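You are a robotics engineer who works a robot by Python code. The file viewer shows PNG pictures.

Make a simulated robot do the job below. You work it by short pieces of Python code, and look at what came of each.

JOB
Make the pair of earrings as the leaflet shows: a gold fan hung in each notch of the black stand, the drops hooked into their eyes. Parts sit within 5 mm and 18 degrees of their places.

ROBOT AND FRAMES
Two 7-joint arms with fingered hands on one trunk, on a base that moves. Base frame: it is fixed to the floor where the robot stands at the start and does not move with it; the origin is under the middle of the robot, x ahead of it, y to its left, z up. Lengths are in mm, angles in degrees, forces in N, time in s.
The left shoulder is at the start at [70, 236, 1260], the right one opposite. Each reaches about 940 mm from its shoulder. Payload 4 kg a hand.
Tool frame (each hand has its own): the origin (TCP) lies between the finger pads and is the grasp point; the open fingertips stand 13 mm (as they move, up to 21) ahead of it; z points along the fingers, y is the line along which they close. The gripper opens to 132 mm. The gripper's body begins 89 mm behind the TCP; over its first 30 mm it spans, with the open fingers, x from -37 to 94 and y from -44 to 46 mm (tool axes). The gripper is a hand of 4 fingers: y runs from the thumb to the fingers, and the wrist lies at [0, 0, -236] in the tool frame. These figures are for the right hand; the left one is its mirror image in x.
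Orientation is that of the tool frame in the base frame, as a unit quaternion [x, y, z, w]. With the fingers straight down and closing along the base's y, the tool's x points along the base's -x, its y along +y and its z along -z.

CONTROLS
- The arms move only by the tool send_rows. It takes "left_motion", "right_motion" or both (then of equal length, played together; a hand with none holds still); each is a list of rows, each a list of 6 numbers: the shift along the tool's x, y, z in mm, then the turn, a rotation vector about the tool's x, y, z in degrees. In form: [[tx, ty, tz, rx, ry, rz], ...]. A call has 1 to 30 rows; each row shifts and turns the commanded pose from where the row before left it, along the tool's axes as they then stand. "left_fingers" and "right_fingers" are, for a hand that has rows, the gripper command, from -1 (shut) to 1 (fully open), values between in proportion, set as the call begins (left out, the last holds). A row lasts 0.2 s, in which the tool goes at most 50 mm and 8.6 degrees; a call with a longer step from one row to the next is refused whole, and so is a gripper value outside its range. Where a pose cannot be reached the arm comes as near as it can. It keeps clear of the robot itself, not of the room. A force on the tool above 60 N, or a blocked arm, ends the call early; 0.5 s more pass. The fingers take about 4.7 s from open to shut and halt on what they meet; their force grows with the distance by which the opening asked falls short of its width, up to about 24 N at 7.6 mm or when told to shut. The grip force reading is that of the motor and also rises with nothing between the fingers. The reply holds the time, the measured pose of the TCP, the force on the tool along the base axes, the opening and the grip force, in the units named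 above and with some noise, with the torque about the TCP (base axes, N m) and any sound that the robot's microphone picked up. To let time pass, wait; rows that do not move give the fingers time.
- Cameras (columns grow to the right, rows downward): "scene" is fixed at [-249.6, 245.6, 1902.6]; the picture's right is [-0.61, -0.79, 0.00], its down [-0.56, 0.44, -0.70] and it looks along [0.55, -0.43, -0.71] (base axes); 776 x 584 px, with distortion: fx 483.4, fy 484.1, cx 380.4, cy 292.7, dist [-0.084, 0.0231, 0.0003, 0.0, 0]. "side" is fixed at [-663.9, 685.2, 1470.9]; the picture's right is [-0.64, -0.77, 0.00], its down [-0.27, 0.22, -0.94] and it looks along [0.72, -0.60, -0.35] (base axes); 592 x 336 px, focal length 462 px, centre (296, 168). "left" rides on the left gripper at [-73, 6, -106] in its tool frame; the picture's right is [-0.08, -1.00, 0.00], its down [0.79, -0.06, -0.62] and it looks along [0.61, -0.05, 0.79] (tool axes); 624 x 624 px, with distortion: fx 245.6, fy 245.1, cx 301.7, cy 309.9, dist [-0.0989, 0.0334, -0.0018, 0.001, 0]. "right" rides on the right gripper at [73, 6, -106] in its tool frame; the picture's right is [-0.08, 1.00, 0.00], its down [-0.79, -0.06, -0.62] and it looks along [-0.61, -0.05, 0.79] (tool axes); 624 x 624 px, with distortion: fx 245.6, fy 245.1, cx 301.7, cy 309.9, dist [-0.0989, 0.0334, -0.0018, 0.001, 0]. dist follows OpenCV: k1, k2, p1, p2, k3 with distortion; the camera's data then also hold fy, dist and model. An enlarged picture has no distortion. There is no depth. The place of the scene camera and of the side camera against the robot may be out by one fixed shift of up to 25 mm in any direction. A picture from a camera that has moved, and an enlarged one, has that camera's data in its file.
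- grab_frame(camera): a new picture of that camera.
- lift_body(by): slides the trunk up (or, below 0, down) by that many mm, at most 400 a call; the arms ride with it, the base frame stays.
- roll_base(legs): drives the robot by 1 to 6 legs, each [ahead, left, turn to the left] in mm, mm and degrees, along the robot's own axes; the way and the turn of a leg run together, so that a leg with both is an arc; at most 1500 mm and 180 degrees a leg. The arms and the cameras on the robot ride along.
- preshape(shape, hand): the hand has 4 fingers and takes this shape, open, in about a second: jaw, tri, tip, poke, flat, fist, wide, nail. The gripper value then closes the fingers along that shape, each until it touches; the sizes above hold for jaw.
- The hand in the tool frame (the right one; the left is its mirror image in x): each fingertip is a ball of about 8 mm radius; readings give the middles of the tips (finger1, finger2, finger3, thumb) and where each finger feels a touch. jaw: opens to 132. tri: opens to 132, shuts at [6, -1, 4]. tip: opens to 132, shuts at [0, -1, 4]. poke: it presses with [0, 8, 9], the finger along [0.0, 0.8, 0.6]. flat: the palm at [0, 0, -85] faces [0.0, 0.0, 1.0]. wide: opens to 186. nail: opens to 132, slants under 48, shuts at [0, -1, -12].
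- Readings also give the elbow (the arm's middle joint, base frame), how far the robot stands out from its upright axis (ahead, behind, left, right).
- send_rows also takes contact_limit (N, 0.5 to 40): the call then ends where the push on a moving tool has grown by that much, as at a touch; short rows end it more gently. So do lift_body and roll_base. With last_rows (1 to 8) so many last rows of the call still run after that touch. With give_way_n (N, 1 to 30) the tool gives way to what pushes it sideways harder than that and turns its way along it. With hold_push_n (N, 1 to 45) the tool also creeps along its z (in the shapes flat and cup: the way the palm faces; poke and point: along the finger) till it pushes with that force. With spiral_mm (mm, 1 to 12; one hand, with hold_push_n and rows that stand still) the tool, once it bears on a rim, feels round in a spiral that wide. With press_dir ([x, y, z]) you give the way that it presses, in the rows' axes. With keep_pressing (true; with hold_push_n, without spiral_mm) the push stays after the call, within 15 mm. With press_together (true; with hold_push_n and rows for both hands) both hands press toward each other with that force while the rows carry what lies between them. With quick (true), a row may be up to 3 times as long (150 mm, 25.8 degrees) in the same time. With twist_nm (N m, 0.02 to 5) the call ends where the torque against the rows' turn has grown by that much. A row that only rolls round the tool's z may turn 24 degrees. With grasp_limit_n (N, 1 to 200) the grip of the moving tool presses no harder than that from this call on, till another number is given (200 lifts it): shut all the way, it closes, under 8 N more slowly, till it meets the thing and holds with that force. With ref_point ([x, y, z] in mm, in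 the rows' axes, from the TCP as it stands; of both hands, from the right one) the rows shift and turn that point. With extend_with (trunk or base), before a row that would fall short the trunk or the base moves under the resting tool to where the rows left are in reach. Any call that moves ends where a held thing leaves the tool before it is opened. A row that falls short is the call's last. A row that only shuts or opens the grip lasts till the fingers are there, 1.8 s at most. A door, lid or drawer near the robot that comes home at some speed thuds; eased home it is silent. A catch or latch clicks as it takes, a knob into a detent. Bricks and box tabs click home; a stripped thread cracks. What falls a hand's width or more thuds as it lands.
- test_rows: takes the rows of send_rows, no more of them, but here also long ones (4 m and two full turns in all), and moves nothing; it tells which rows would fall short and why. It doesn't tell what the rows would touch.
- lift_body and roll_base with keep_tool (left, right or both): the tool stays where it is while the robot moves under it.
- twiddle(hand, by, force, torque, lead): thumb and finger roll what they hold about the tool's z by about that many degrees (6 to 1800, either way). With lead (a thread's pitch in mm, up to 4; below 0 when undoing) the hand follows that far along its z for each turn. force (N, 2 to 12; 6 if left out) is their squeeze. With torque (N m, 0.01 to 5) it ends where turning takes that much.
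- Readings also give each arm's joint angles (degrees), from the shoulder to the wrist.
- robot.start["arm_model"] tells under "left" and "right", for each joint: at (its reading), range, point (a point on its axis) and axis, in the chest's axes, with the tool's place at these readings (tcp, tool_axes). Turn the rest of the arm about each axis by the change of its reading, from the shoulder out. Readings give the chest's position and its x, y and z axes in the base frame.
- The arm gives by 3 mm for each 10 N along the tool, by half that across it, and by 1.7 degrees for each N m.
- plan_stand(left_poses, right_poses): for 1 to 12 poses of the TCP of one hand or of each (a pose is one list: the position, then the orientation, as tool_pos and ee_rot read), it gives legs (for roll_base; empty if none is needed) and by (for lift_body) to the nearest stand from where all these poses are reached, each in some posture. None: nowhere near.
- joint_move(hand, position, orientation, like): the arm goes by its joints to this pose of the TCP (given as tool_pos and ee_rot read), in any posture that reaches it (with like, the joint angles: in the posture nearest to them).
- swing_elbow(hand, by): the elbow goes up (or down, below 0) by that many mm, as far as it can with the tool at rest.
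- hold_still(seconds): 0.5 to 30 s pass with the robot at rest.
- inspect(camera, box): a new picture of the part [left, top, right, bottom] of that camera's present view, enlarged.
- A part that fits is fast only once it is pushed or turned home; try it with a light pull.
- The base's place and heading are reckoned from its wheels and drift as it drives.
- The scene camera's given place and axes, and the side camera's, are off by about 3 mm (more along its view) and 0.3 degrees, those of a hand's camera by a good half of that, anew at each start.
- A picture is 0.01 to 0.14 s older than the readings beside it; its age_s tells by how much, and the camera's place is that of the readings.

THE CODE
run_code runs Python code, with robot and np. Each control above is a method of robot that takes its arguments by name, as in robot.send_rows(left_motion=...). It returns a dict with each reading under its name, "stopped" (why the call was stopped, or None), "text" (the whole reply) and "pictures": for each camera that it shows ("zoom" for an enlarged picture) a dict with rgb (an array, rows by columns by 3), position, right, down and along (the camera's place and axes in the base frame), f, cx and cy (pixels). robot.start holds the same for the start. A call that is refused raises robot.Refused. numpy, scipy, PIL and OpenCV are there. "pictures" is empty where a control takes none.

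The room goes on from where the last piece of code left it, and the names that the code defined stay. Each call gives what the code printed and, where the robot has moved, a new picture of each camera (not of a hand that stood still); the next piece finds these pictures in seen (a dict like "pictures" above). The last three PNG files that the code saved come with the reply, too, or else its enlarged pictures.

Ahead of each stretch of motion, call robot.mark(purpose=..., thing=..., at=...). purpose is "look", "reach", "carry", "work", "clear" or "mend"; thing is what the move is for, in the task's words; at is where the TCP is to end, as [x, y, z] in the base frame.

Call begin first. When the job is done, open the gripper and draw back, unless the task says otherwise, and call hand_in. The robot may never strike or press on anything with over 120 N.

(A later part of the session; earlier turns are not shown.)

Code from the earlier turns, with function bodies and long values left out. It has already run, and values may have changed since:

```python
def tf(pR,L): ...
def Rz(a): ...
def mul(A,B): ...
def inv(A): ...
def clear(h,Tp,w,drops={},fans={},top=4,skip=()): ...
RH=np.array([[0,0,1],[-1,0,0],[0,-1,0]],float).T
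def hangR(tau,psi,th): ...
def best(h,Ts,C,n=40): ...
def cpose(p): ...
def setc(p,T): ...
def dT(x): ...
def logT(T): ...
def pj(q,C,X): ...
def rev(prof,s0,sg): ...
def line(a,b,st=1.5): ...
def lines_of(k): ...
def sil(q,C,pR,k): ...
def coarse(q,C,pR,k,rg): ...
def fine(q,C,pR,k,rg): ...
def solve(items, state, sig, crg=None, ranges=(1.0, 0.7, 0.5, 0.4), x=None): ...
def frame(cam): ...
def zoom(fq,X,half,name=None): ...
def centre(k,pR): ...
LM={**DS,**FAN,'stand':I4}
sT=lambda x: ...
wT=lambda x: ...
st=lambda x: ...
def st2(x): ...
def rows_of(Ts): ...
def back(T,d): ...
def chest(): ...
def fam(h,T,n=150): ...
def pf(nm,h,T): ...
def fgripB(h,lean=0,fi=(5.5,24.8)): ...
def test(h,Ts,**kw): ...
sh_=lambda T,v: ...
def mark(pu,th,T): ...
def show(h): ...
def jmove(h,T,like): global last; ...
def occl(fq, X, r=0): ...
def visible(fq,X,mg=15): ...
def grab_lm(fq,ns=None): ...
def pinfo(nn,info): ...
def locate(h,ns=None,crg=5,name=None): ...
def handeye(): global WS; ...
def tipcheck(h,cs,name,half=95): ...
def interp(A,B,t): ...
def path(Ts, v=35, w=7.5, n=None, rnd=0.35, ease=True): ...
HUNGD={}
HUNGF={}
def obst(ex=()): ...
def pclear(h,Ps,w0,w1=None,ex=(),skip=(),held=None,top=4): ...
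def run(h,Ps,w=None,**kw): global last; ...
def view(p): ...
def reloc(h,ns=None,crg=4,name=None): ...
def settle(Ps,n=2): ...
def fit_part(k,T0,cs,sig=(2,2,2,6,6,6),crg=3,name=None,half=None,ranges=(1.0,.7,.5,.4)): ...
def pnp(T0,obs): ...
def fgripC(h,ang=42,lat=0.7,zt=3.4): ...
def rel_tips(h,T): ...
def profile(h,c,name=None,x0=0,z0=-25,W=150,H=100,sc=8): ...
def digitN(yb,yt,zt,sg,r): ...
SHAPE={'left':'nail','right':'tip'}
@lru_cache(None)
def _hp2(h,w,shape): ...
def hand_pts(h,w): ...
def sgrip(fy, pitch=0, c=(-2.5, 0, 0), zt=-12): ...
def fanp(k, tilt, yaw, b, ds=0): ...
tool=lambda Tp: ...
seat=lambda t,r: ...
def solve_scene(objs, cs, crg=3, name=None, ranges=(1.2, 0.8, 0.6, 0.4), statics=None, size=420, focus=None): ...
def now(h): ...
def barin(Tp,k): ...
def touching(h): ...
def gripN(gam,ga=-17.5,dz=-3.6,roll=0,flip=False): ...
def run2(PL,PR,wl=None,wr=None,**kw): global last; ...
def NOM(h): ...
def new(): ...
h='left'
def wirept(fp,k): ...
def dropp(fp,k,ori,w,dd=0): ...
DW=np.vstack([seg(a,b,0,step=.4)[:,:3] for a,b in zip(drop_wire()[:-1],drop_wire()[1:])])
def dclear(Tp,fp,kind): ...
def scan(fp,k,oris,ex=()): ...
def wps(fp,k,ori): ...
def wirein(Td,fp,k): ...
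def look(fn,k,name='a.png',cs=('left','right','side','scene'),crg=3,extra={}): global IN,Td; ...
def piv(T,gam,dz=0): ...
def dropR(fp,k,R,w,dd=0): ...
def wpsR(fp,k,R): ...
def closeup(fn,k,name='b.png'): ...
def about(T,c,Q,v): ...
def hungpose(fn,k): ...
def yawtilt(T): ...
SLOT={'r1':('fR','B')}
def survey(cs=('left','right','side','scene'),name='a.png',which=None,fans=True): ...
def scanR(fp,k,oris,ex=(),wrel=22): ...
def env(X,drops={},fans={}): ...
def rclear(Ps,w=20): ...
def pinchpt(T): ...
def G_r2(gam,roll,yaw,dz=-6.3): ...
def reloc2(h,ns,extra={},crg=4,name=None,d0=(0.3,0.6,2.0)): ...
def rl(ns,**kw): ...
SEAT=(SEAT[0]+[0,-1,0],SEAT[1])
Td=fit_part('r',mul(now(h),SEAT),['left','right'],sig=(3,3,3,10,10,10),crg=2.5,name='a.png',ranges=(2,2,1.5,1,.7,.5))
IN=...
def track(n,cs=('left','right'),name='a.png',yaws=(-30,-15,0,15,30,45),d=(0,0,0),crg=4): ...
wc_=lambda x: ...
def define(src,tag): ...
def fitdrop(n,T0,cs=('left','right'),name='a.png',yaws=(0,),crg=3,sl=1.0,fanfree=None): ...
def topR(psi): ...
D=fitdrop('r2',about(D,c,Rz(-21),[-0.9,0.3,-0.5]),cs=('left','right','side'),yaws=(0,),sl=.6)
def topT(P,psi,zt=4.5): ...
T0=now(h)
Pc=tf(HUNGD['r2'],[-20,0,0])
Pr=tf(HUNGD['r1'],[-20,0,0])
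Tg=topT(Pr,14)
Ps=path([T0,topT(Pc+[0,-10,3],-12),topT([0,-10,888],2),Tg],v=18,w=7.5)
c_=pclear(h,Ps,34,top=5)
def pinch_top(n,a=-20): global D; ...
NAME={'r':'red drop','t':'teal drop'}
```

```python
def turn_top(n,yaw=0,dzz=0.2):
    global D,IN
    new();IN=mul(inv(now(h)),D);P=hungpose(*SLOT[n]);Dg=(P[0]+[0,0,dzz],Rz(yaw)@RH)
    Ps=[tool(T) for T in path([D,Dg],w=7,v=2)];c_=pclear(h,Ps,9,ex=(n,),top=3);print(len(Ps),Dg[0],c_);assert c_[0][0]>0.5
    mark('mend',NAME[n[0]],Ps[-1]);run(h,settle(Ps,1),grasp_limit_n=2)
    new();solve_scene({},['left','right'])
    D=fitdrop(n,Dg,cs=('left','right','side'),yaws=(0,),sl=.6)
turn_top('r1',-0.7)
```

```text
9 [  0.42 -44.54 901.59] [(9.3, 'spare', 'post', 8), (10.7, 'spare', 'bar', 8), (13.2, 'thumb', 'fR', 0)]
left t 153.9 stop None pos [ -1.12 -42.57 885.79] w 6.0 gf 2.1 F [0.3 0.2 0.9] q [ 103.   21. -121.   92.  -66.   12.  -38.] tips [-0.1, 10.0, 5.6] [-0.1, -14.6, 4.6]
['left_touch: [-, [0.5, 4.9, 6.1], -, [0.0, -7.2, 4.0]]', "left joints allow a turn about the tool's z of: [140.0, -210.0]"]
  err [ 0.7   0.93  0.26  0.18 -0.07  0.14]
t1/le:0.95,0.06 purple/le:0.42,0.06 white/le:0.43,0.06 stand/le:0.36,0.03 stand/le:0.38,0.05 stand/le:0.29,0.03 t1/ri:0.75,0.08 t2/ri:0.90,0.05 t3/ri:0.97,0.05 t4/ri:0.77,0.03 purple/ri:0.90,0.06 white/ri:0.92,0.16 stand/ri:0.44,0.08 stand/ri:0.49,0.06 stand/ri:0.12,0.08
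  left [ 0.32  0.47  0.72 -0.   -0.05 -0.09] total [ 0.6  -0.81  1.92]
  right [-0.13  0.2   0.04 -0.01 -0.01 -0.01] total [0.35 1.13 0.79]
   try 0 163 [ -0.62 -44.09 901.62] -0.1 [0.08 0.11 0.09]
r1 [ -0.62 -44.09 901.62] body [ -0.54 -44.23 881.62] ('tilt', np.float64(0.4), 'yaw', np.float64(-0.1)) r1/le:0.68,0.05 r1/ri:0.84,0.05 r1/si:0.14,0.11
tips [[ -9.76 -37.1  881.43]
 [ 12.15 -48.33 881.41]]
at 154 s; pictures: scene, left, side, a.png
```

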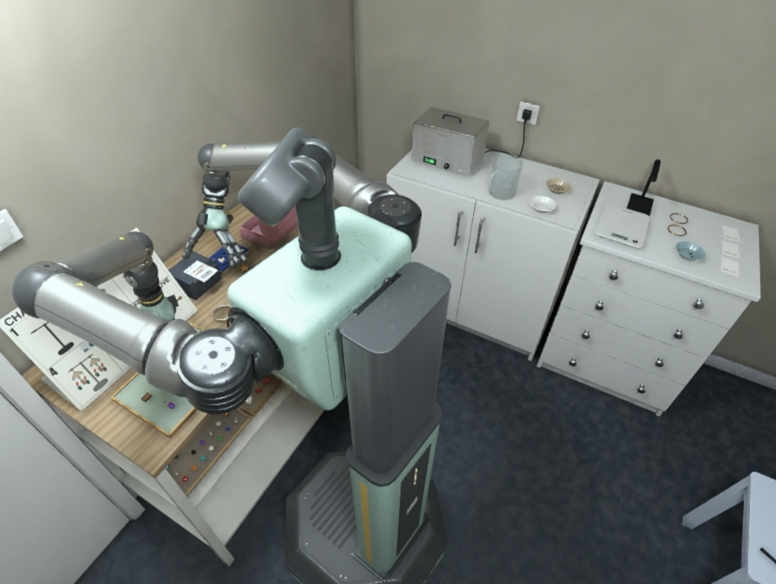

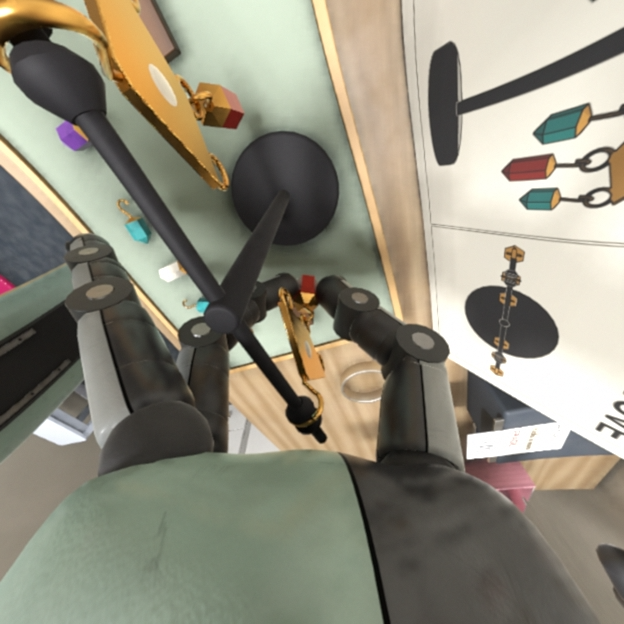

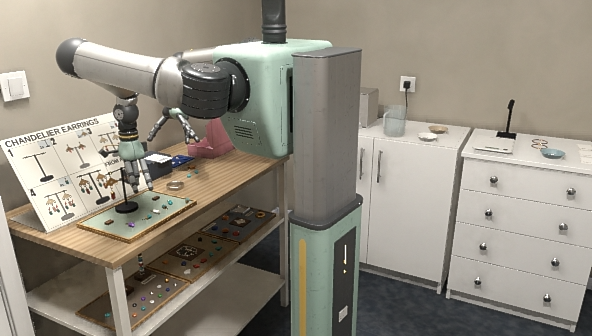

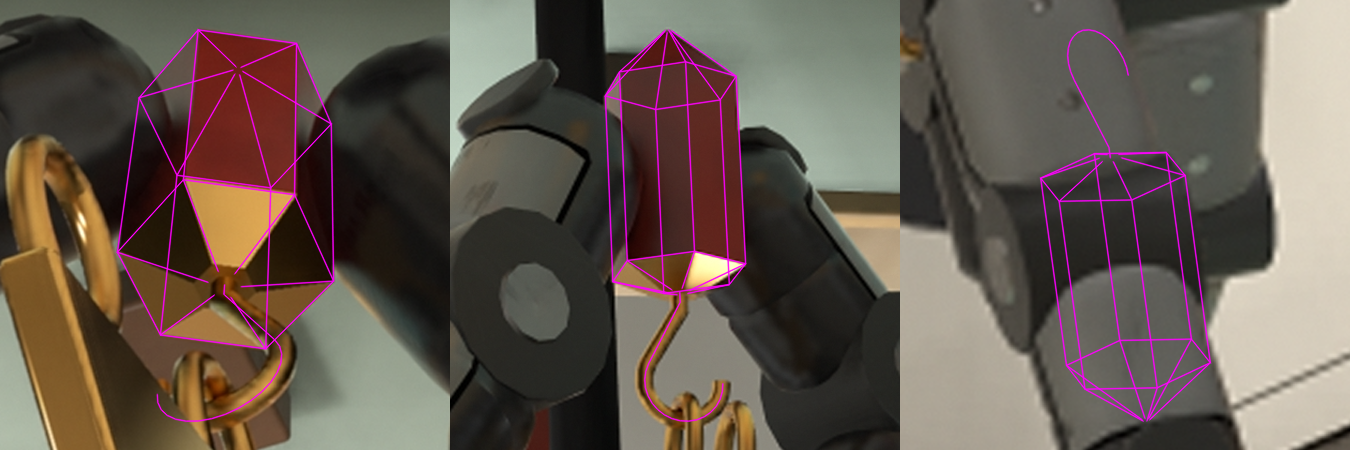

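```python
new();T0=now(h)
mark('clear','red drop',T0)
run(h,[T0]*3,38)
survey(cs=('left','right','side'))
```

```text
left t 155.6 stop None pos [ -1.03 -42.04 886.72] w 38.6 gf 0.1 F [ 0.33 -0.25 -0.3 ] q [ 103.   21. -121.   92.  -66.   12.  -38.] tips [-0.1, 27.1, 4.7] [-0.3, -28.3, 4.5]
['left_mean force: [-0.06, -0.18, 0.36]', 'right_mean force: [0.05, -0.06, 0.07]', "left joints allow a turn about the tool's z of: [140.0, -210.0]"]
  err [ 0.01  0.19 -0.19 -0.01  0.01 -0.11]
t1/le:0.95,0.06 t3/le:0.20,0.05 t4/le:0.80,0.05 purple/le:0.46,0.05 white/le:0.41,0.06 stand/le:0.34,0.03 stand/le:0.39,0.05 stand/le:0.29,0.03 t1/ri:0.77,0.09 t2/ri:0.90,0.05 t3/ri:0.98,0.05 t4/ri:0.81,0.05 purple/ri:0.90,0.07 white/ri:0.91,0.16 stand/ri:0.49,0.08 stand/ri:0.50,0.06 stand/ri:0.16,0.07 stand/si:0.57,0.05 stand/si:0.47,0.05 stand/si:0.19,0.05 fL/le:0.72,0.05 fR/le:0.82,0.06 fL/ri:0.75,0.05 fR/ri:0.89,0.05 fL/si:0.86,0.05 fR/si:0.19,0.1
  left [-0.15  0.11 -0.38 -0.01  0.04  0.13] total [ 0.65 -0.76  1.55]
  right [ 0.1  -0.03 -0.   -0.    0.01  0.01] total [0.42 1.15 0.78]
  fL [-0.   -0.05 -0.   -0.03  0.11  0.01]
  fR [ 0.11  0.2   0.04 -0.16  0.09 -0.13]
fL ('bar at u,n', array([28.77,  0.06]), 'ds', np.float64(0.28), 'yaw', np.float64(-1.4)) [-0.04  0.68 -0.26 -1.37  0.19 -0.6 ]
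fR ('bar at u,n', array([28.64, -0.  ]), 'ds', np.float64(0.02), 'yaw', np.float64(-0.9)) [ 0.16  0.3  -0.43 -0.86  0.22 -0.35]
r1 [  0.1  -44.27 901.7 ] ('tilt', np.float64(0.3), 'yaw', np.float64(-1.0)) r1/le:0.92,0.03 r1/ri:0.95,0.05
r2 [  0.16  45.67 901.55] ('tilt', np.float64(0.1), 'yaw', np.float64(-1.2)) r2/le:0.85,0.05 r2/ri:0.59,0.06 r2/si:0.93,0.05
at 156 s; pictures: scene, left, side, a.png
```

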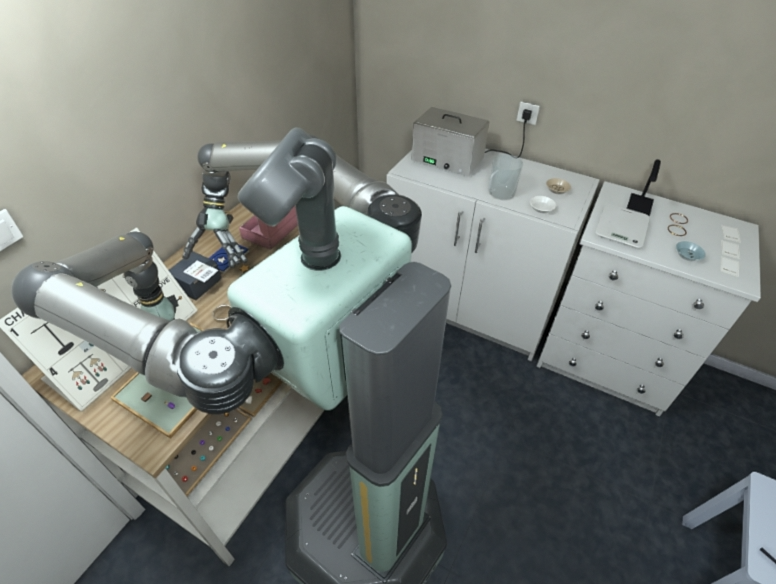

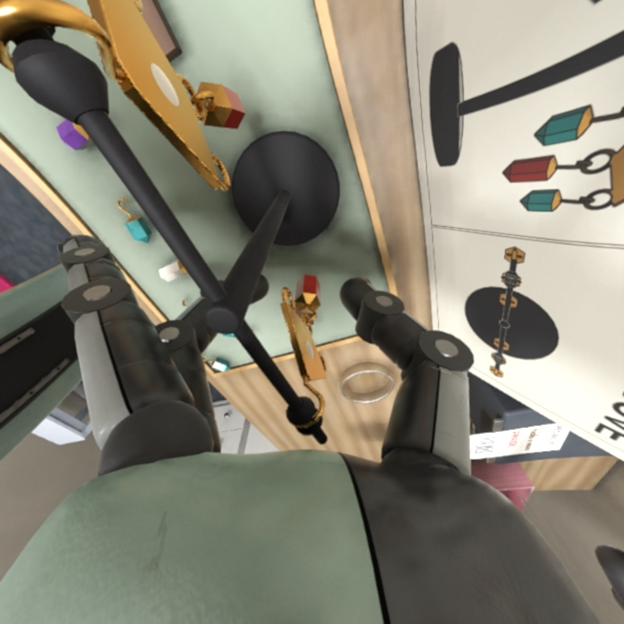

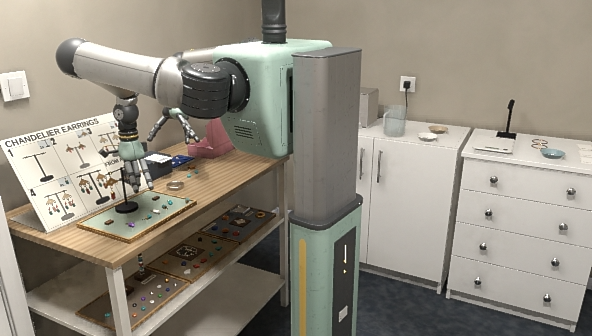

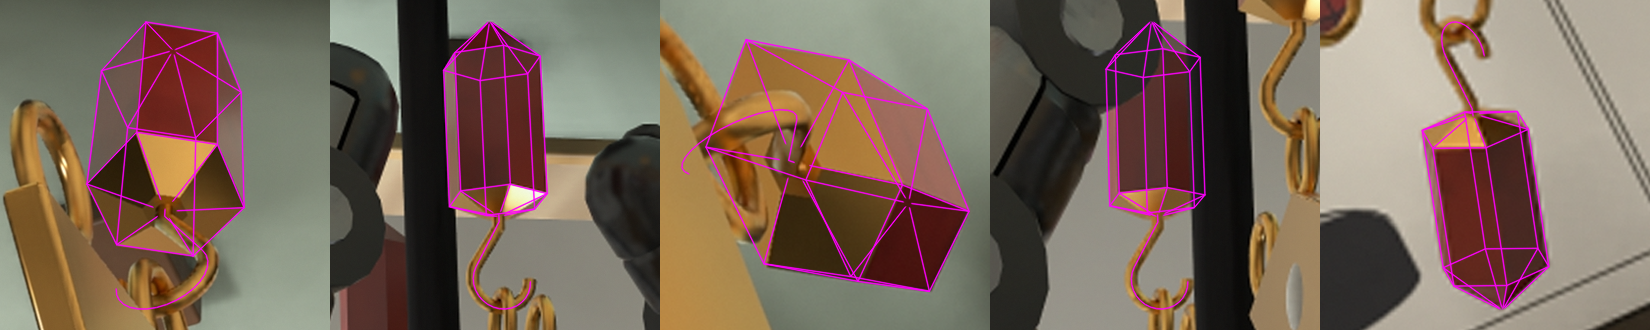

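```python
new();kind='t';IN=SEAT;SHAPE[h]='nail'
print(wirept(HUNGF['fR'],'A'))
scanR(HUNGF['fR'],'A',[(80,25,12),(75,25,12),(70,25,12),(75,15,12),(80,15,12),(85,20,12),(75,25,5),(75,20,0),(65,30,5)])
print()
scanR(HUNGF['fL'],'C',[(80,25,12),(75,25,12),(75,15,12),(85,20,12),(75,25,5)])
for n in ('t3','t2','t4'):
    for gam in (-10,0,10):
        G=mul(LM[n],gripN(gam,ga=-17.5,dz=-5.5));print(n,gam,clear(h,G,19,*obst([n]),top=6))
    pf(n,h,mul(LM[n],gripN(0,ga=-17.5,dz=-5.5)))
for n in ('t1','t4'):
    G=mul(LM[n],gripN(0,ga=-17.5,dz=-5.5,flip=True));print(n,'flip',clear(h,G,19,*obst([n]),top=6));pf(n,h,G)
SHAPE[h]='tip'
```

```text
[  0.68 -24.35 910.83]
(80, 25, 12) [2.5, 1.8, 1.3] [(1.0, 'thumb', 'post', 0), (3.2, 'spare', 'post', 0), (4.5, 'finger', 'fR', 0)] rel [(5.6, 'thumb', 'post', 0)]
(75, 25, 12) [2.5, 1.9, 1.3] [(-2.2, 'thumb', 'post', 0), (5.2, 'finger', 'fR', 0), (5.2, 'spare', 'post', 0)] rel [(2.0, 'thumb', 'post', 0)]
(70, 25, 12) [2.4, 1.9, 1.3] [(-5.4, 'thumb', 'post', 0), (3.9, 'thumb', 'r2', 1), (4.6, 'palm', 'fL', 1)] rel [(-1.7, 'thumb', 'post', 0)]
(75, 15, 12) [2.6, 2.0, 1.5] [(-8.8, 'palm', 'fL', 1), (-6.3, 'thumb', 'post', 0), (-2.9, 'spare', 'fL', 0)] rel [(-4.3, 'palm', 'fL', 0)]
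(80, 15, 12) [2.6, 2.0, 1.5] [(-7.5, 'palm', 'fL', 1), (-5.8, 'spare', 'fL', 0), (-4.4, 'spare', 'bar', 0)] rel [(-2.8, 'palm', 'fL', 0)]
(85, 20, 12) [2.5, 1.9, 1.5] [(-2.9, 'spare', 'fL', 0), (-2.1, 'spare', 'bar', 0), (1.4, 'palm', 'bar', 1)] rel [(2.7, 'spare', 'fL', 0)]
(75, 25, 5) [2.4, 1.9, 1.3] [(-3.1, 'thumb', 'post', 0), (5.6, 'finger', 'fR', 0), (6.1, 'spare', 'post', 0)] rel [(1.2, 'thumb', 'post', 0)]
(75, 20, 0) [2.6, 2.0, 1.4] [(-5.9, 'thumb', 'post', 0), (2.3, 'palm', 'fL', 1), (4.7, 'spare', 'fL', 0)] rel [(-1.6, 'thumb', 'post', 0)]
(65, 30, 5) [2.1, 1.9, 1.1] [(-7.9, 'thumb', 'post', 0), (6.2, 'thumb', 'r2', 1), (6.4, 'finger', 'fR', 1)] rel [(-4.6, 'thumb', 'post', 0)]

(80, 25, 12) [2.5, 1.8, 1.3] [(-2.9, 'thumb', 'r2', 0), (2.6, 'spare', 'fL', 0), (3.8, 'spare', 'bar', 0)] rel [(1.6, 'thumb', 'r2', 0)]
(75, 25, 12) [2.4, 1.8, 1.3] [(-5.8, 'thumb', 'r2', 0), (3.7, 'spare', 'fL', 0), (5.2, 'finger', 'fL', 0)] rel [(-1.8, 'thumb', 'r2', 0)]
(75, 15, 12) [2.6, 2.0, 1.5] [(-9.2, 'thumb', 'r2', 0), (2.3, 'spare', 'fL', 0), (3.4, 'spare', 'bar', 0)] rel [(-5.1, 'thumb', 'r2', 0)]
(85, 20, 12) [2.5, 1.9, 1.4] [(-1.5, 'thumb', 'r2', 0), (0.6, 'spare', 'bar', 0), (3.3, 'spare', 'fL', 0)] rel [(3.4, 'thumb', 'r2', 0)]
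(75, 25, 5) [2.4, 1.9, 1.3] [(-6.8, 'thumb', 'r2', 1), (4.8, 'spare', 'fL', 0), (5.6, 'finger', 'fL', 0)] rel [(-2.3, 'thumb', 'r2', 0)]
t3 -10 [(-1.3, 'spare', 'table'), (0.0, 'thumb', 't2'), (0.3, 'spare', 'rim'), (2.3, 'spare', 'floor'), (3.0, 'finger', 'floor'), (3.0, 'thumb', 'floor')]
t3 0 [(-1.7, 'spare', 'rim'), (-0.4, 'thumb', 't2'), (0.4, 'spare', 'floor'), (2.5, 'spare', 'table'), (3.0, 'finger', 'floor'), (3.0, 'thumb', 'floor')]
t3 10 [(-3.9, 'spare', 'rim'), (-1.7, 'spare', 'floor'), (-1.2, 'spare', 'table'), (-0.8, 'thumb', 't2'), (3.0, 'finger', 'floor'), (3.0, 'thumb', 'floor')]
t3 left
    23 [  93.   18. -120.  104.  -61.   -3.   63.] [-106.  155. 1265.]
t2 -10 [(-11.7, 'spare', 'floor'), (-2.4, 'spare', 'table'), (-1.3, 'thumb', 't3'), (0.1, 'finger', 'white'), (1.6, 'spare', 'foot'), (2.7, 'finger', 'floor')]
t2 0 [(-8.0, 'spare', 'floor'), (-1.6, 'thumb', 't3'), (0.4, 'finger', 'white'), (1.3, 'spare', 'table'), (1.6, 'spare', 'foot'), (2.7, 'finger', 'floor')]
t2 10 [(-11.8, 'spare', 'floor'), (-2.5, 'spare', 'table'), (-2.0, 'thumb', 't3'), (-0.1, 'spare', 'foot'), (0.5, 'finger', 'white'), (2.7, 'finger', 'floor')]
t2 left
    23 [  93.   24. -120.  108.  -61.   -5. -115.] [-112.  192. 1264.]
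t4 -10 [(-11.2, 'spare', 'floor'), (-5.2, 'spare', 't2'), (-1.9, 'spare', 'table'), (-0.1, 'thumb', 'rim'), (2.9, 'finger', 'floor'), (3.2, 'thumb', 'floor')]
t4 0 [(-7.4, 'spare', 'floor'), (-2.8, 'spare', 't2'), (-0.1, 'thumb', 'rim'), (1.9, 'spare', 'table'), (2.9, 'finger', 'floor'), (3.2, 'thumb', 'floor')]
t4 10 [(-11.2, 'spare', 'floor'), (-1.9, 'spare', 'table'), (-0.5, 'spare', 't2'), (-0.2, 'thumb', 'rim'), (2.9, 'finger', 'floor'), (3.2, 'thumb', 'floor')]
t4 left
    24 [  94.   11. -121.  106.  -60.   -4. -132.] [-105.  113. 1271.]
t1 flip [(2.8, 'thumb', 'floor'), (3.1, 'finger', 'floor'), (4.9, 'spare', 'table'), (7.7, 'finger', 'rim'), (12.1, 'thumb', 'table'), (12.4, 'finger', 'table')]
t1 left
    21 [  93.   38. -120.  115.  -63.   -9.  -14.] [-137.  271. 1258.]
t4 flip [(-0.0, 'finger', 'rim'), (3.0, 'thumb', 'floor'), (3.1, 'finger', 'floor'), (3.9, 'spare', 'table'), (4.7, 'thumb', 't3'), (12.3, 'thumb', 'table')]
t4 left
    23 [  94.   11. -120.  106.  -61.   -4.   47.] [-105.  115. 1266.]
at 156 s; pictures: none, as the robot has not moved
```

```python
SHAPE[h]='nail';IN=(np.array([20.5,-1.4,-6.2]),np.eye(3))
def wpsR(fp,k,R):
    Tm=dropR(fp,k,R,(-4.2,2.8));top=tf(Tm,DW)[:,2].max();bot=wirept(fp,k)[2]
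    Tu=sh_(Tm,[0,0,bot-1.7-3.0-top]);return sh_(Tu,[-20,0,0]),Tu,Tm,dropR(fp,k,R,(-2.6,1.1)),dropR(fp,k,R,(0.6,0))
def search(fn,k,taus,psis,ths,top=6):
    fp=HUNGF[fn];out=[]
    for ta in taus:
        for ps in psis:
            for th in ths:
                Wp=wpsR(fp,k,hangR(ta,ps,th));dc=[dclear(T,fp,kind) for T in Wp[2:]];pc=pclear(h,[tool(T) for T in Wp[1:3]],8,top=3)
                out.append((min(pc[0][0],3*min(dc[:2]),5*dc[2]),(ta,ps,th),dc,pc))
    for o in sorted(out,key=lambda o:-o[0])[:top]: print(*o)
import time;t_=time.time()
search('fR','A',(80,85,90,95),(22,27,32),(0,10,20));print()
search('fL','C',(80,85,90,95),(22,27,32),(-5,5,15));print(time.time()-t_)
SHAPE[h]='tip'
```

```text
5.1 (80, 27, 10) [2.1, 1.8, 1.3] [(5.1, 'spare', 'post', 0), (5.9, 'thumb', 'post', 0), (8.1, 'finger', 'fR', 0)]
5.1 (80, 27, 20) [2.1, 1.8, 1.3] [(5.1, 'spare', 'post', 0), (6.6, 'thumb', 'post', 0), (7.4, 'finger', 'fR', 0)]
5.1 (80, 32, 0) [1.8, 1.7, 1.1] [(5.3, 'thumb', 'foot', 0), (6.2, 'thumb', 'r1', 0), (6.9, 'thumb', 'post', 0)]
4.9 (80, 27, 0) [2.0, 1.8, 1.2] [(4.9, 'thumb', 'post', 0), (5.3, 'thumb', 'foot', 0), (6.6, 'spare', 'post', 0)]
4.800000000000001 (80, 32, 10) [1.9, 1.6, 1.1] [(6.7, 'spare', 'post', 0), (7.6, 'finger', 'fR', 0), (7.8, 'thumb', 'post', 0)]
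4.800000000000001 (80, 32, 20) [2.0, 1.6, 1.2] [(6.3, 'spare', 'post', 0), (6.8, 'finger', 'fR', 0), (8.5, 'thumb', 'post', 0)]

4.800000000000001 (85, 32, -5) [1.8, 1.6, 1.1] [(5.8, 'spare', 'fL', 0), (6.2, 'thumb', 'r2', 1), (7.6, 'spare', 'bar', 0)]
4.800000000000001 (90, 32, -5) [1.8, 1.6, 1.1] [(5.0, 'spare', 'fL', 0), (5.2, 'spare', 'bar', 0), (7.5, 'finger', 'fL', 0)]
4.7 (85, 27, -5) [2.0, 1.8, 1.2] [(4.7, 'thumb', 'r2', 1), (5.0, 'spare', 'fL', 0), (6.1, 'spare', 'bar', 0)]
3.8 (80, 32, 15) [1.9, 1.6, 1.1] [(3.8, 'thumb', 'r2', 0), (4.1, 'spare', 'fL', 0), (6.8, 'spare', 'bar', 0)]
3.4 (85, 32, 5) [1.8, 1.5, 1.1] [(3.4, 'spare', 'fL', 0), (5.4, 'spare', 'bar', 0), (6.2, 'thumb', 'r2', 1)]
3.1 (85, 22, -5) [2.2, 1.9, 1.4] [(3.1, 'thumb', 'r2', 1), (3.5, 'spare', 'bar', 0), (4.6, 'spare', 'fL', 0)]
0.5437428951263428
at 156 s; pictures: none, as the robot has not moved
```

```python
SHAPE[h]='nail';new()
for roll in (-5,-3,0,3):
    G=mul(LM['t3'],gripN(0,ga=-20,dz=-5.2,roll=roll));print(roll,clear(h,G,18,*obst(['t3']),top=6))
G=mul(LM['t3'],gripN(0,ga=-20,dz=-5.2,roll=-3));Gp=sh_(G,[0,0,14]);N=now(h)
A=(np.array([-5,-105,890.]),interp(N,Gp,.25)[1]);B=(np.array([-75,-110,872.]),interp(N,Gp,.8)[1])
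Ps=path([N,A,B,Gp],v=25,w=7.5);print(len(Ps),pclear(h,Ps,132,19,top=6),pclear(h,Ps,132,top=3),rclear(Ps),test(h,Ps[1:]))
SHAPE[h]='tip'
```

```text
-5 [(-3.6, 'thumb', 't2'), (1.1, 'thumb', 'floor'), (2.1, 'spare', 'rim'), (4.2, 'finger', 'floor'), (4.6, 'spare', 'floor'), (9.1, 'finger', 't4')]
-3 [(-3.2, 'thumb', 't2'), (0.0, 'spare', 'rim'), (1.8, 'thumb', 'floor'), (2.5, 'spare', 'floor'), (3.6, 'finger', 'floor'), (7.0, 'spare', 'table')]
0 [(-2.9, 'spare', 'rim'), (-2.5, 'thumb', 't2'), (-0.7, 'spare', 'floor'), (2.2, 'spare', 'table'), (2.7, 'finger', 'floor'), (2.7, 'thumb', 'floor')]
3 [(-5.6, 'spare', 'rim'), (-3.6, 'spare', 'floor'), (-2.5, 'spare', 'table'), (-1.8, 'thumb', 't2'), (1.8, 'finger', 'floor'), (3.7, 'thumb', 'floor')]
15 [(-1.2, 'thumb', 'fR', 9), (6.6, 'thumb', 't2', 14), (10.3, 'spare', 'post', 0), (10.4, 'spare', 'rim', 14), (11.5, 'finger', 't4', 14), (12.0, 'spare', 'bar', 0)] [(-3.7, 'thumb', 'fR', 9), (-3.4, 'thumb', 'floor', 14), (2.4, 'finger', 'rim', 14)] 125.0 every row is in reach
at 156 s; pictures: scene, side
```

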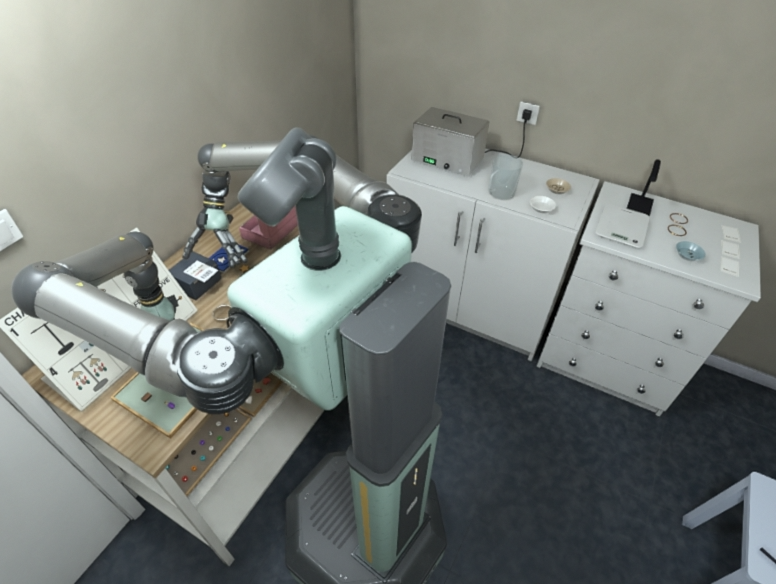

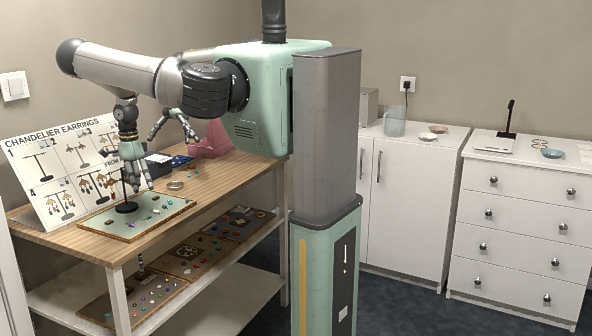

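```python
G=mul(LM['t3'],gripN(0,ga=-19.5,dz=-5.5,roll=-2));Gp=sh_(G,[0,0,14])
SHAPE[h]='nail';new();N=now(h)
A=(np.array([-2,-120,890.]),interp(N,Gp,.2)[1]);B=(np.array([-90,-122,876.]),interp(N,Gp,.7)[1])
Ps=path([N,A,B,Gp],v=25,w=7.5,n=19);c_=pclear(h,Ps,132,19,top=6);print(len(Ps),c_,rclear(Ps))
assert c_[0][0]>5
mark('reach','teal drop',G)
last=robot.preshape(shape='nail',hand='left');new()
Ps=path([now(h),A,B,Gp],v=25,w=7.5,n=19)
run(h,settle(Ps,2),18.8)
new();solve_scene({},['left','right']);print(rel_tips(h,LM['t3']))
tipcheck('left',['left','right','side'],'a.png')
```

```text
20 [(6.3, 'thumb', 't2', 19), (9.3, 'spare', 'rim', 19), (10.3, 'spare', 'post', 0), (11.2, 'spare', 'fR', 2), (12.0, 'spare', 'bar', 0), (12.5, 'spare', 'floor', 19)] 116.0
left t 160.9 stop None pos [-102.    -88.47  828.13] w 18.6 gf 0.1 F [0.46 0.57 0.1 ] q [  89.   22. -111.  105.  -68.   -5.   61.] tips [0.0, 17.1, -11.2] [-1.3, -20.1, -12.9]
['left_mean force: [0.0, -0.63, 0.28]', 'right_mean force: [0.22, 0.24, -0.03]', "left joints allow a turn about the tool's z of: [240.0, -110.0]"]
  err [-0.79 -2.04 -0.42  0.12 -0.11 -0.25]
t1/le:0.95,0.08 t2/le:0.99,0.05 t3/le:0.94,0.03 t4/le:0.97,0.03 white/le:0.96,0.11 stand/le:0.21,0.08 t3/ri:0.94,0.06 purple/ri:0.66,0.08 stand/ri:0.60,0.08 stand/ri:0.63,0.08 stand/ri:0.17,0.08
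  left [ 1.04 -0.77 -0.08  0.04 -0.06 -0.01] total [1.76 0.31 1.3 ]
  right [ 0.14 -0.17  0.01 -0.01 -0.01 -0.03] total [0.4  0.97 0.86]
[[-18.94  15.6  -19.36]
 [-20.39 -21.63 -19.88]]
at 161 s; pictures: scene, left, side, a.png
```

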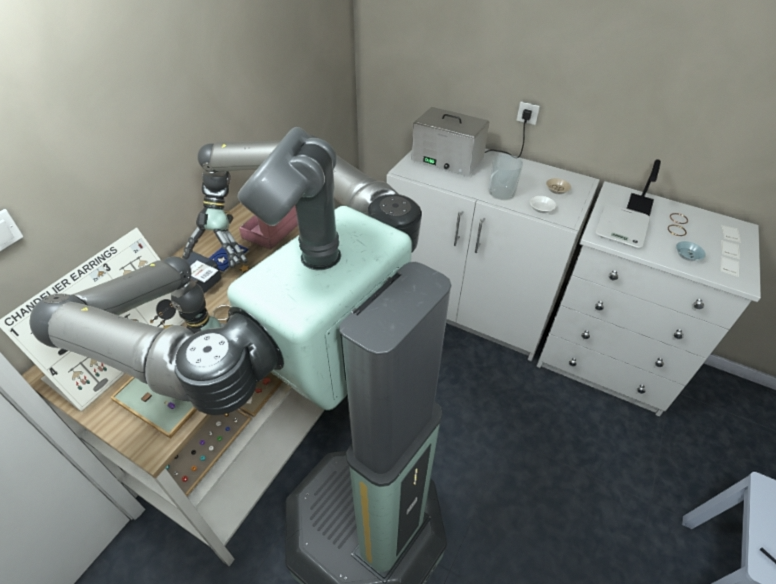

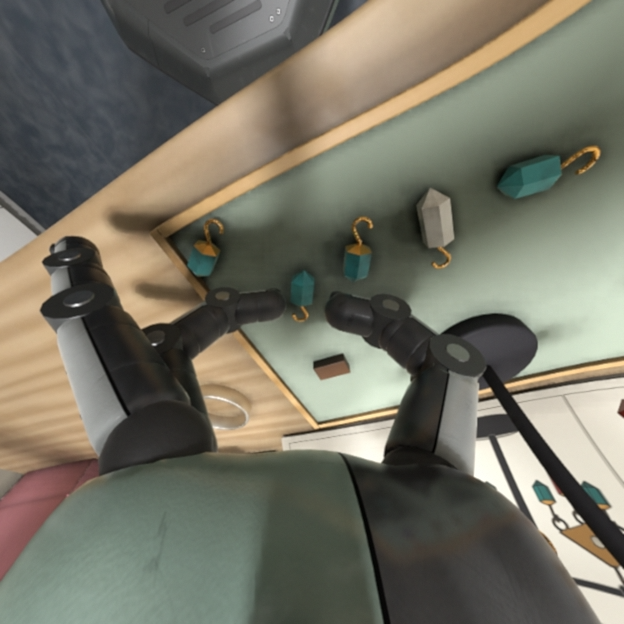

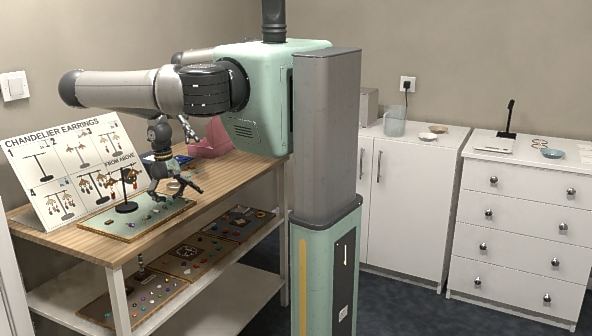

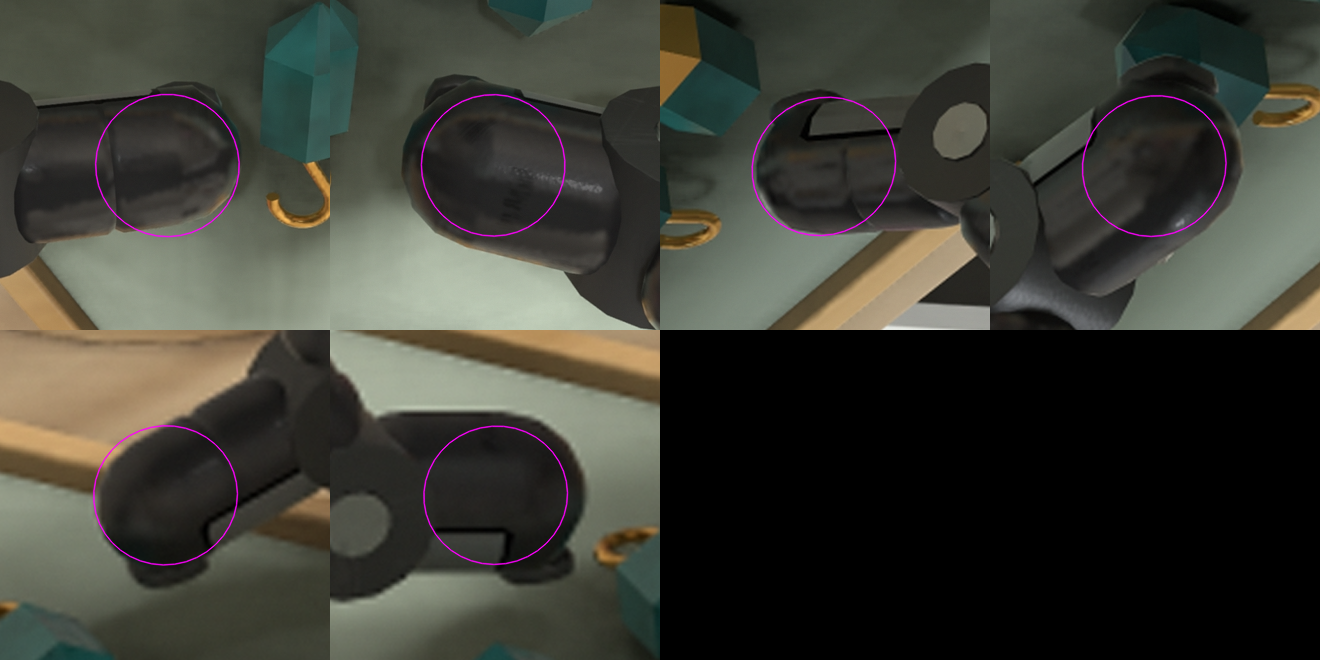

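```python
def pick(n,G,ga,lm,cs=('left','right')):
    global Td,IN
    new();mark('reach','teal drop',G)
    run(h,settle(path([now(h),sh_(G,[0,0,5]),G],v=4.5,w=3),1),contact_limit=3.5)
    new();solve_scene({},['left']);rt=rel_tips(h,LM[n]);print(rt)
    if abs(rt[:,0].mean()-ga)<1.6 and rt[:,2].mean()>-7.0:
        run(h,settle([now(h)],5),0,grasp_limit_n=3)
        new();Td=fit_part('t',LM[n],list(cs),crg=2.5,name='a.png',ranges=(2,1.5,1,.7,.5));print(rel_tips(h,Td));IN=mul(inv(now(h)),Td);print('IN',logT(IN))
    else: print('NOT SHUT')
G=mul(mul(LM['t3'],gripN(0,ga=-19.5,dz=-5.3,roll=-2)),dT([0,0.8,0,0,0,0]))
pick('t3',G,-20,None)
```

```text
left t 162.8 stop None pos [-102.83  -91.29  813.61] w 18.6 gf 0.1 F [ 0.28 -0.12  0.5 ] q [  88.   22. -112.  104.  -66.   -7.   60.] tips [0.0, 17.1, -11.2] [-1.3, -20.1, -12.9]
["left joints allow a turn about the tool's z of: [240.0, -110.0]"]
  err [-0.13  0.01 -0.01 -0.15  0.26  0.25]
t1/le:0.60,0.06 t2/le:0.97,0.14 t3/le:0.93,0.05 t4/le:0.98,0.05 white/le:0.96,0.06 stand/le:0.18,0.08
  left [ 1.13 -0.84 -0.05  0.12 -0.03 -0.05] total [ 2.33 -0.67  1.44]
[[-18.63  18.28  -4.95]
 [-19.74 -18.97  -5.33]]
left t 164.7 stop None pos [-100.28  -92.56  814.02] w 5.3 gf 2.9 F [0.53 0.21 2.9 ] q [  88.   22. -112.  104.  -66.   -7.   60.] tips [0.7, 10.0, -10.3] [-0.2, -14.0, -12.8]
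['left_mean force: [-0.11, -0.1, 0.8]', 'left_touch: [-, [0.0, 4.0, -7.7], -, [0.1, -7.4, -7.5]]', 'right_mean force: [-0.03, -0.01, 0.2]', "left joints allow a turn about the tool's z of: [240.0, -110.0]"]
  err [ 1.71 -0.08 -0.61  0.01  0.01  0.01]
fit t [ 1.18 -0.16 -0.43 -0.14  0.37 -1.02]
t/le:0.60,0.14 t/ri:0.75,0.13
[[-17.53  11.24  -3.98]
 [-17.88 -12.85  -5.7 ]]
IN [17.98 -1.76 -6.74  1.88  0.15 -1.31]
at 165 s; pictures: scene, left, side, a.png
```

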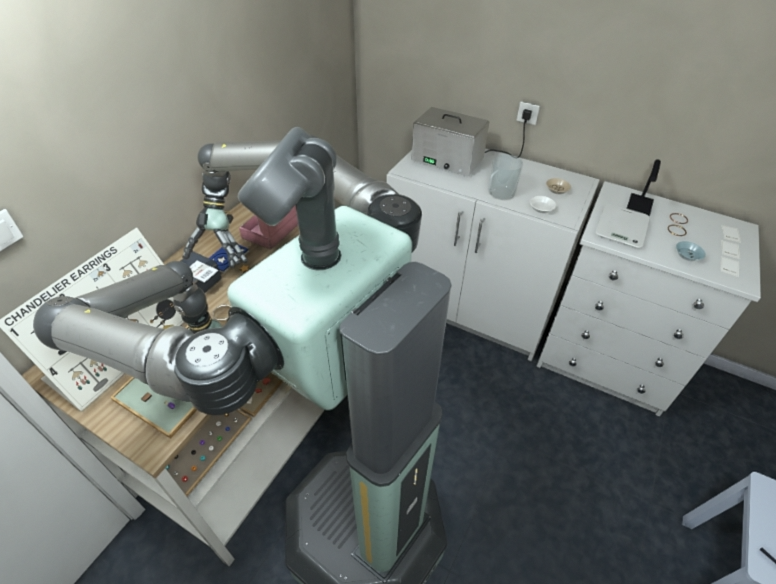

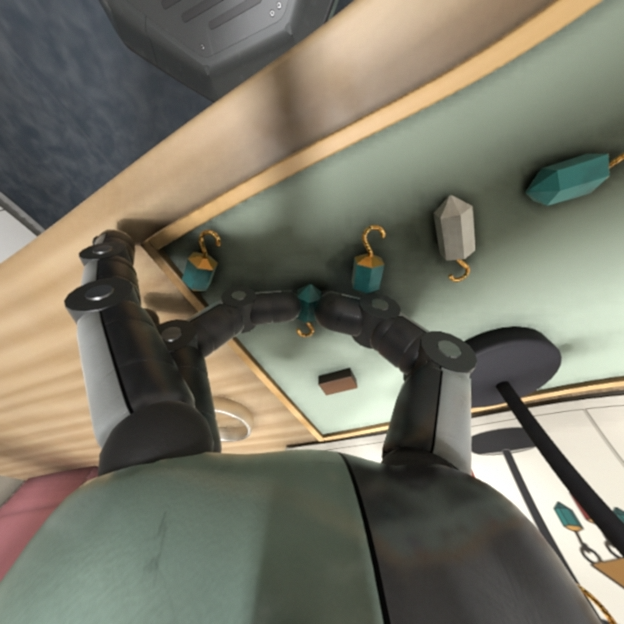

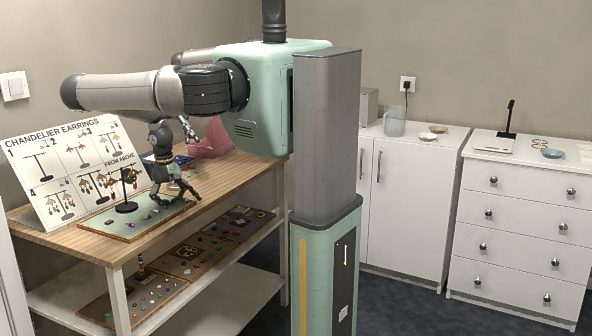

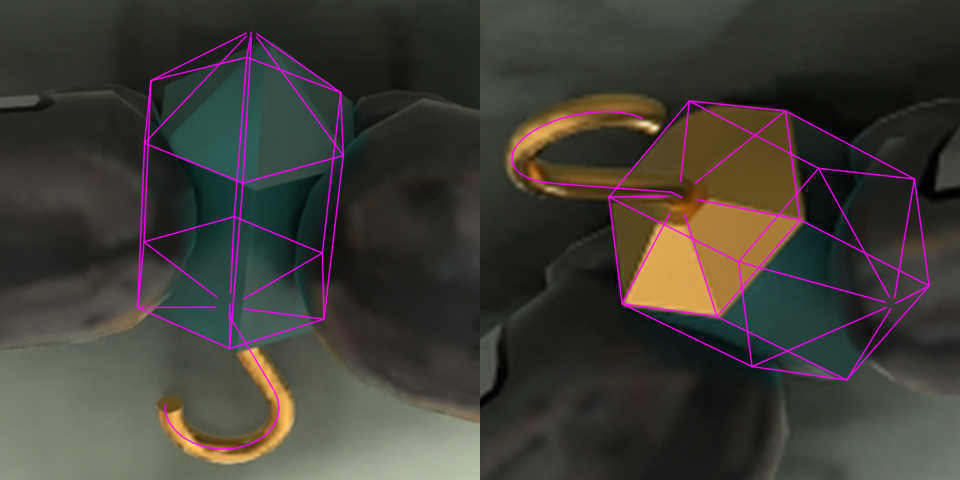

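```python
def inhand(name=None):
    global IN
    new();IN=mul(inv(now(h)),fit_part(kind,mul(now(h),IN),['left'],sig=(2,1.5,1,6,6,4),crg=2.5,ranges=(2,1.5,1,.7,.5),name=name));print('IN',logT(IN))
inhand('a.png')
T3=LM.pop('t3');fn,k='fR','A'
search(fn,k,(80,83,86),(25,28,31),(8,14,20),top=4)
R=hangR(82,29,13);Wp=wpsR(HUNGF[fn],k,R);N=now(h);E=tool(Wp[0])
M=sh_(interp(N,E,.55),[-35,0,15])
Ps=path([N,sh_(N,[0,0,24]),M,sh_(E,[-24,0,3]),E],v=28,w=7.5);Ps=[N,interp(N,Ps[1],.4)]+Ps[1:]
c_=pclear(h,Ps[2:],8,held=(kind,IN),top=5);t=test(h,Ps[1:]+[tool(T) for T in Wp[1:]]);print(len(Ps),c_,t)
```

```text
fit t [ 0.7  -0.59  0.42  0.52 -0.57  1.35]
t/le:0.72,0.03
IN [18.67 -2.05 -6.18  2.4  -0.45  0.03]
5.0 (80, 28, 20) [2.1, 1.7, 1.3] [(5.0, 'thumb', 'post', 0), (5.1, 'spare', 'post', 0), (5.9, 'finger', 'fR', 0)]
4.800000000000001 (80, 31, 8) [1.9, 1.6, 1.1] [(5.4, 'thumb', 'post', 0), (6.5, 'spare', 'post', 0), (6.6, 'finger', 'fR', 0)]
4.800000000000001 (80, 31, 14) [1.9, 1.6, 1.2] [(5.8, 'spare', 'post', 0), (5.8, 'thumb', 'post', 0), (6.1, 'finger', 'fR', 0)]
4.800000000000001 (80, 31, 20) [2.0, 1.6, 1.2] [(5.6, 'finger', 'fR', 0), (5.8, 'spare', 'post', 0), (6.1, 'thumb', 'post', 0)]
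18 [(8.5, 'spare', 'rim', 0), (8.9, 'thumb', 't2', 0), (9.9, 'part', 'floor', 0), (11.5, 'spare', 'floor', 0), (12.1, 'part', 'fR', 15)] every row is in reach
at 165 s; pictures: scene, side, a.png
```

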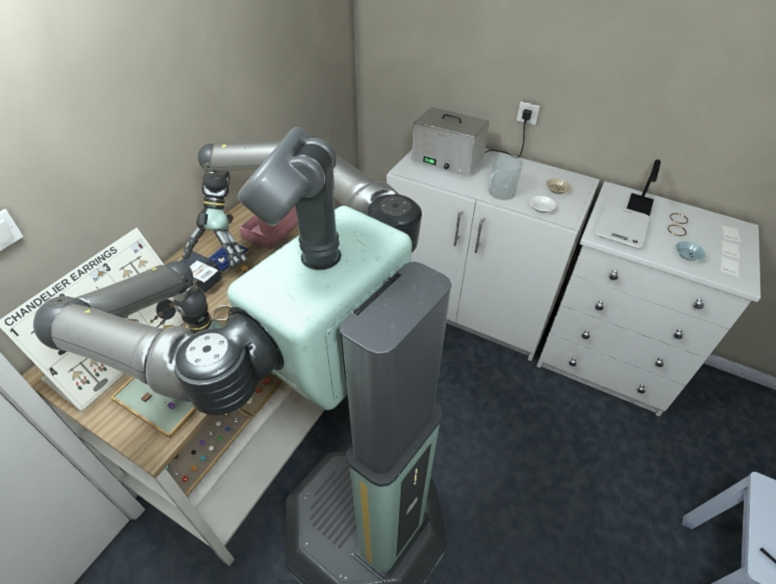

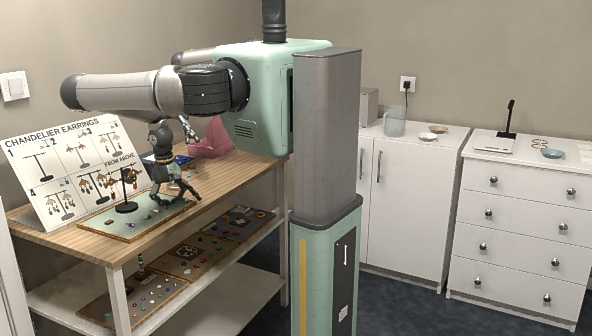

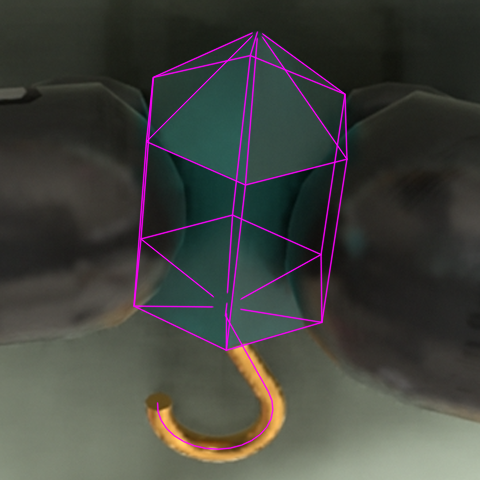

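```python
def carry(Ps):
    mark('carry','teal drop',tool(Wp[-1]))
    if run(h,settle(Ps,3),grasp_limit_n=3):
        new();solve_scene({},['left','right']);inhand()
        look(fn,k,crg=3);closeup(fn,k)
R=hangR(81,29,16);Wp=wpsR(HUNGF[fn],k,R);new();N=now(h);E=tool(Wp[0])
M=sh_(interp(N,E,.55),[-35,0,15])
Ps=path([N,sh_(N,[0,0,24]),M,sh_(E,[-24,0,3]),E],v=28,w=7.5);Ps=[N,interp(N,Ps[1],.4)]+Ps[1:]
c_=pclear(h,Ps[2:],8,held=(kind,IN),top=5);print(c_);assert c_[0][0]>4
carry(Ps)
```

```text
[(8.9, 'spare', 'rim', 0), (9.4, 'thumb', 't2', 0), (10.5, 'part', 'floor', 0), (11.9, 'spare', 'floor', 0), (12.1, 'part', 'fR', 14)]
left t 169.1 stop None pos [-30.55 -33.97 899.59] w 4.6 gf 2.9 F [-0.15  0.93 -0.7 ] q [  54.   69. -106.  114.   23.    7.   48.] tips [0.0, 9.9, -9.7] [-0.2, -14.0, -12.8]
['left_mean force: [0.11, 0.07, -0.21]', 'left_touch: [-, [-0.3, 4.0, -7.3], -, [0.1, -6.7, -7.2]]', 'right_mean force: [-0.3, -0.09, 0.01]', "left joints allow a turn about the tool's z of: [220.0, -120.0]"]
  err [-1.12 -0.45 -0.91  0.39  0.12 -0.2 ]
t2/le:0.97,0.1 white/le:0.72,0.12 stand/le:0.23,0.05 stand/le:0.26,0.06 stand/le:0.16,0.1 t1/ri:0.76,0.13 t2/ri:0.88,0.08 t4/ri:0.79,0.08 purple/ri:0.92,0.06 white/ri:0.97,0.11 stand/ri:0.58,0.06 stand/ri:0.64,0.08 stand/ri:0.18,0.08
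  left [-1.11  2.45 -0.45 -0.11  0.11  0.22] total [1.97 1.51 1.42]
  right [-1.78  0.9   0.84  0.1   0.07  0.04] total [0.33 1.11 0.75]
fit t [-0.12  0.29  0.75  2.15 -0.28  0.06]
t/le:0.73,0.03
IN [18.54 -1.79 -5.35  4.55 -0.73  0.08]
t2/le:0.97,0.13 white/le:0.70,0.11 stand/le:0.27,0.06 stand/le:0.24,0.06 stand/le:0.17,0.09 t1/ri:0.78,0.13 t2/ri:0.91,0.07 t4/ri:0.78,0.06 purple/ri:0.93,0.08 white/ri:0.96,0.1 stand/ri:0.59,0.08 stand/ri:0.64,0.07 stand/ri:0.17,0.1 stand/si:0.51,0.06 stand/si:0.49,0.05 stand/si:0.01,0.18 stand/sc:0.44,0.05 stand/sc:0.36,0.05 stand/sc:0.34,0.08 held/le:0.70,0.03 held/ri:0.85,0.06 fR/ri:0.90,0.05 fR/si:0.23,0.07 fR/sc:0.74,0.05
  left [-0.17  0.03 -0.08  0.03 -0.07  0.1 ] total [1.85 1.48 1.29]
  right [-0.06  0.01  0.05  0.01 -0.03 -0.  ] total [0.2  1.1  0.77]
  held [ 0.09 -0.14  0.34 -0.26  0.43  0.18]
  fR [-0.08 -0.12  0.08  0.01 -0.01  0.02]
in-hand change [ 0.23 -0.    0.29 -0.27  0.3   0.14]
('wire a,h', array([17.47, 13.88]), 'bottom a,h,d', array([14.65, 11.2 , 10.72]), 'tip in ring', array([-10.3 ,   4.43,  18.14]), 'clear', 15.9)
at 169 s; pictures: scene, left, side, a.png, b.png
```

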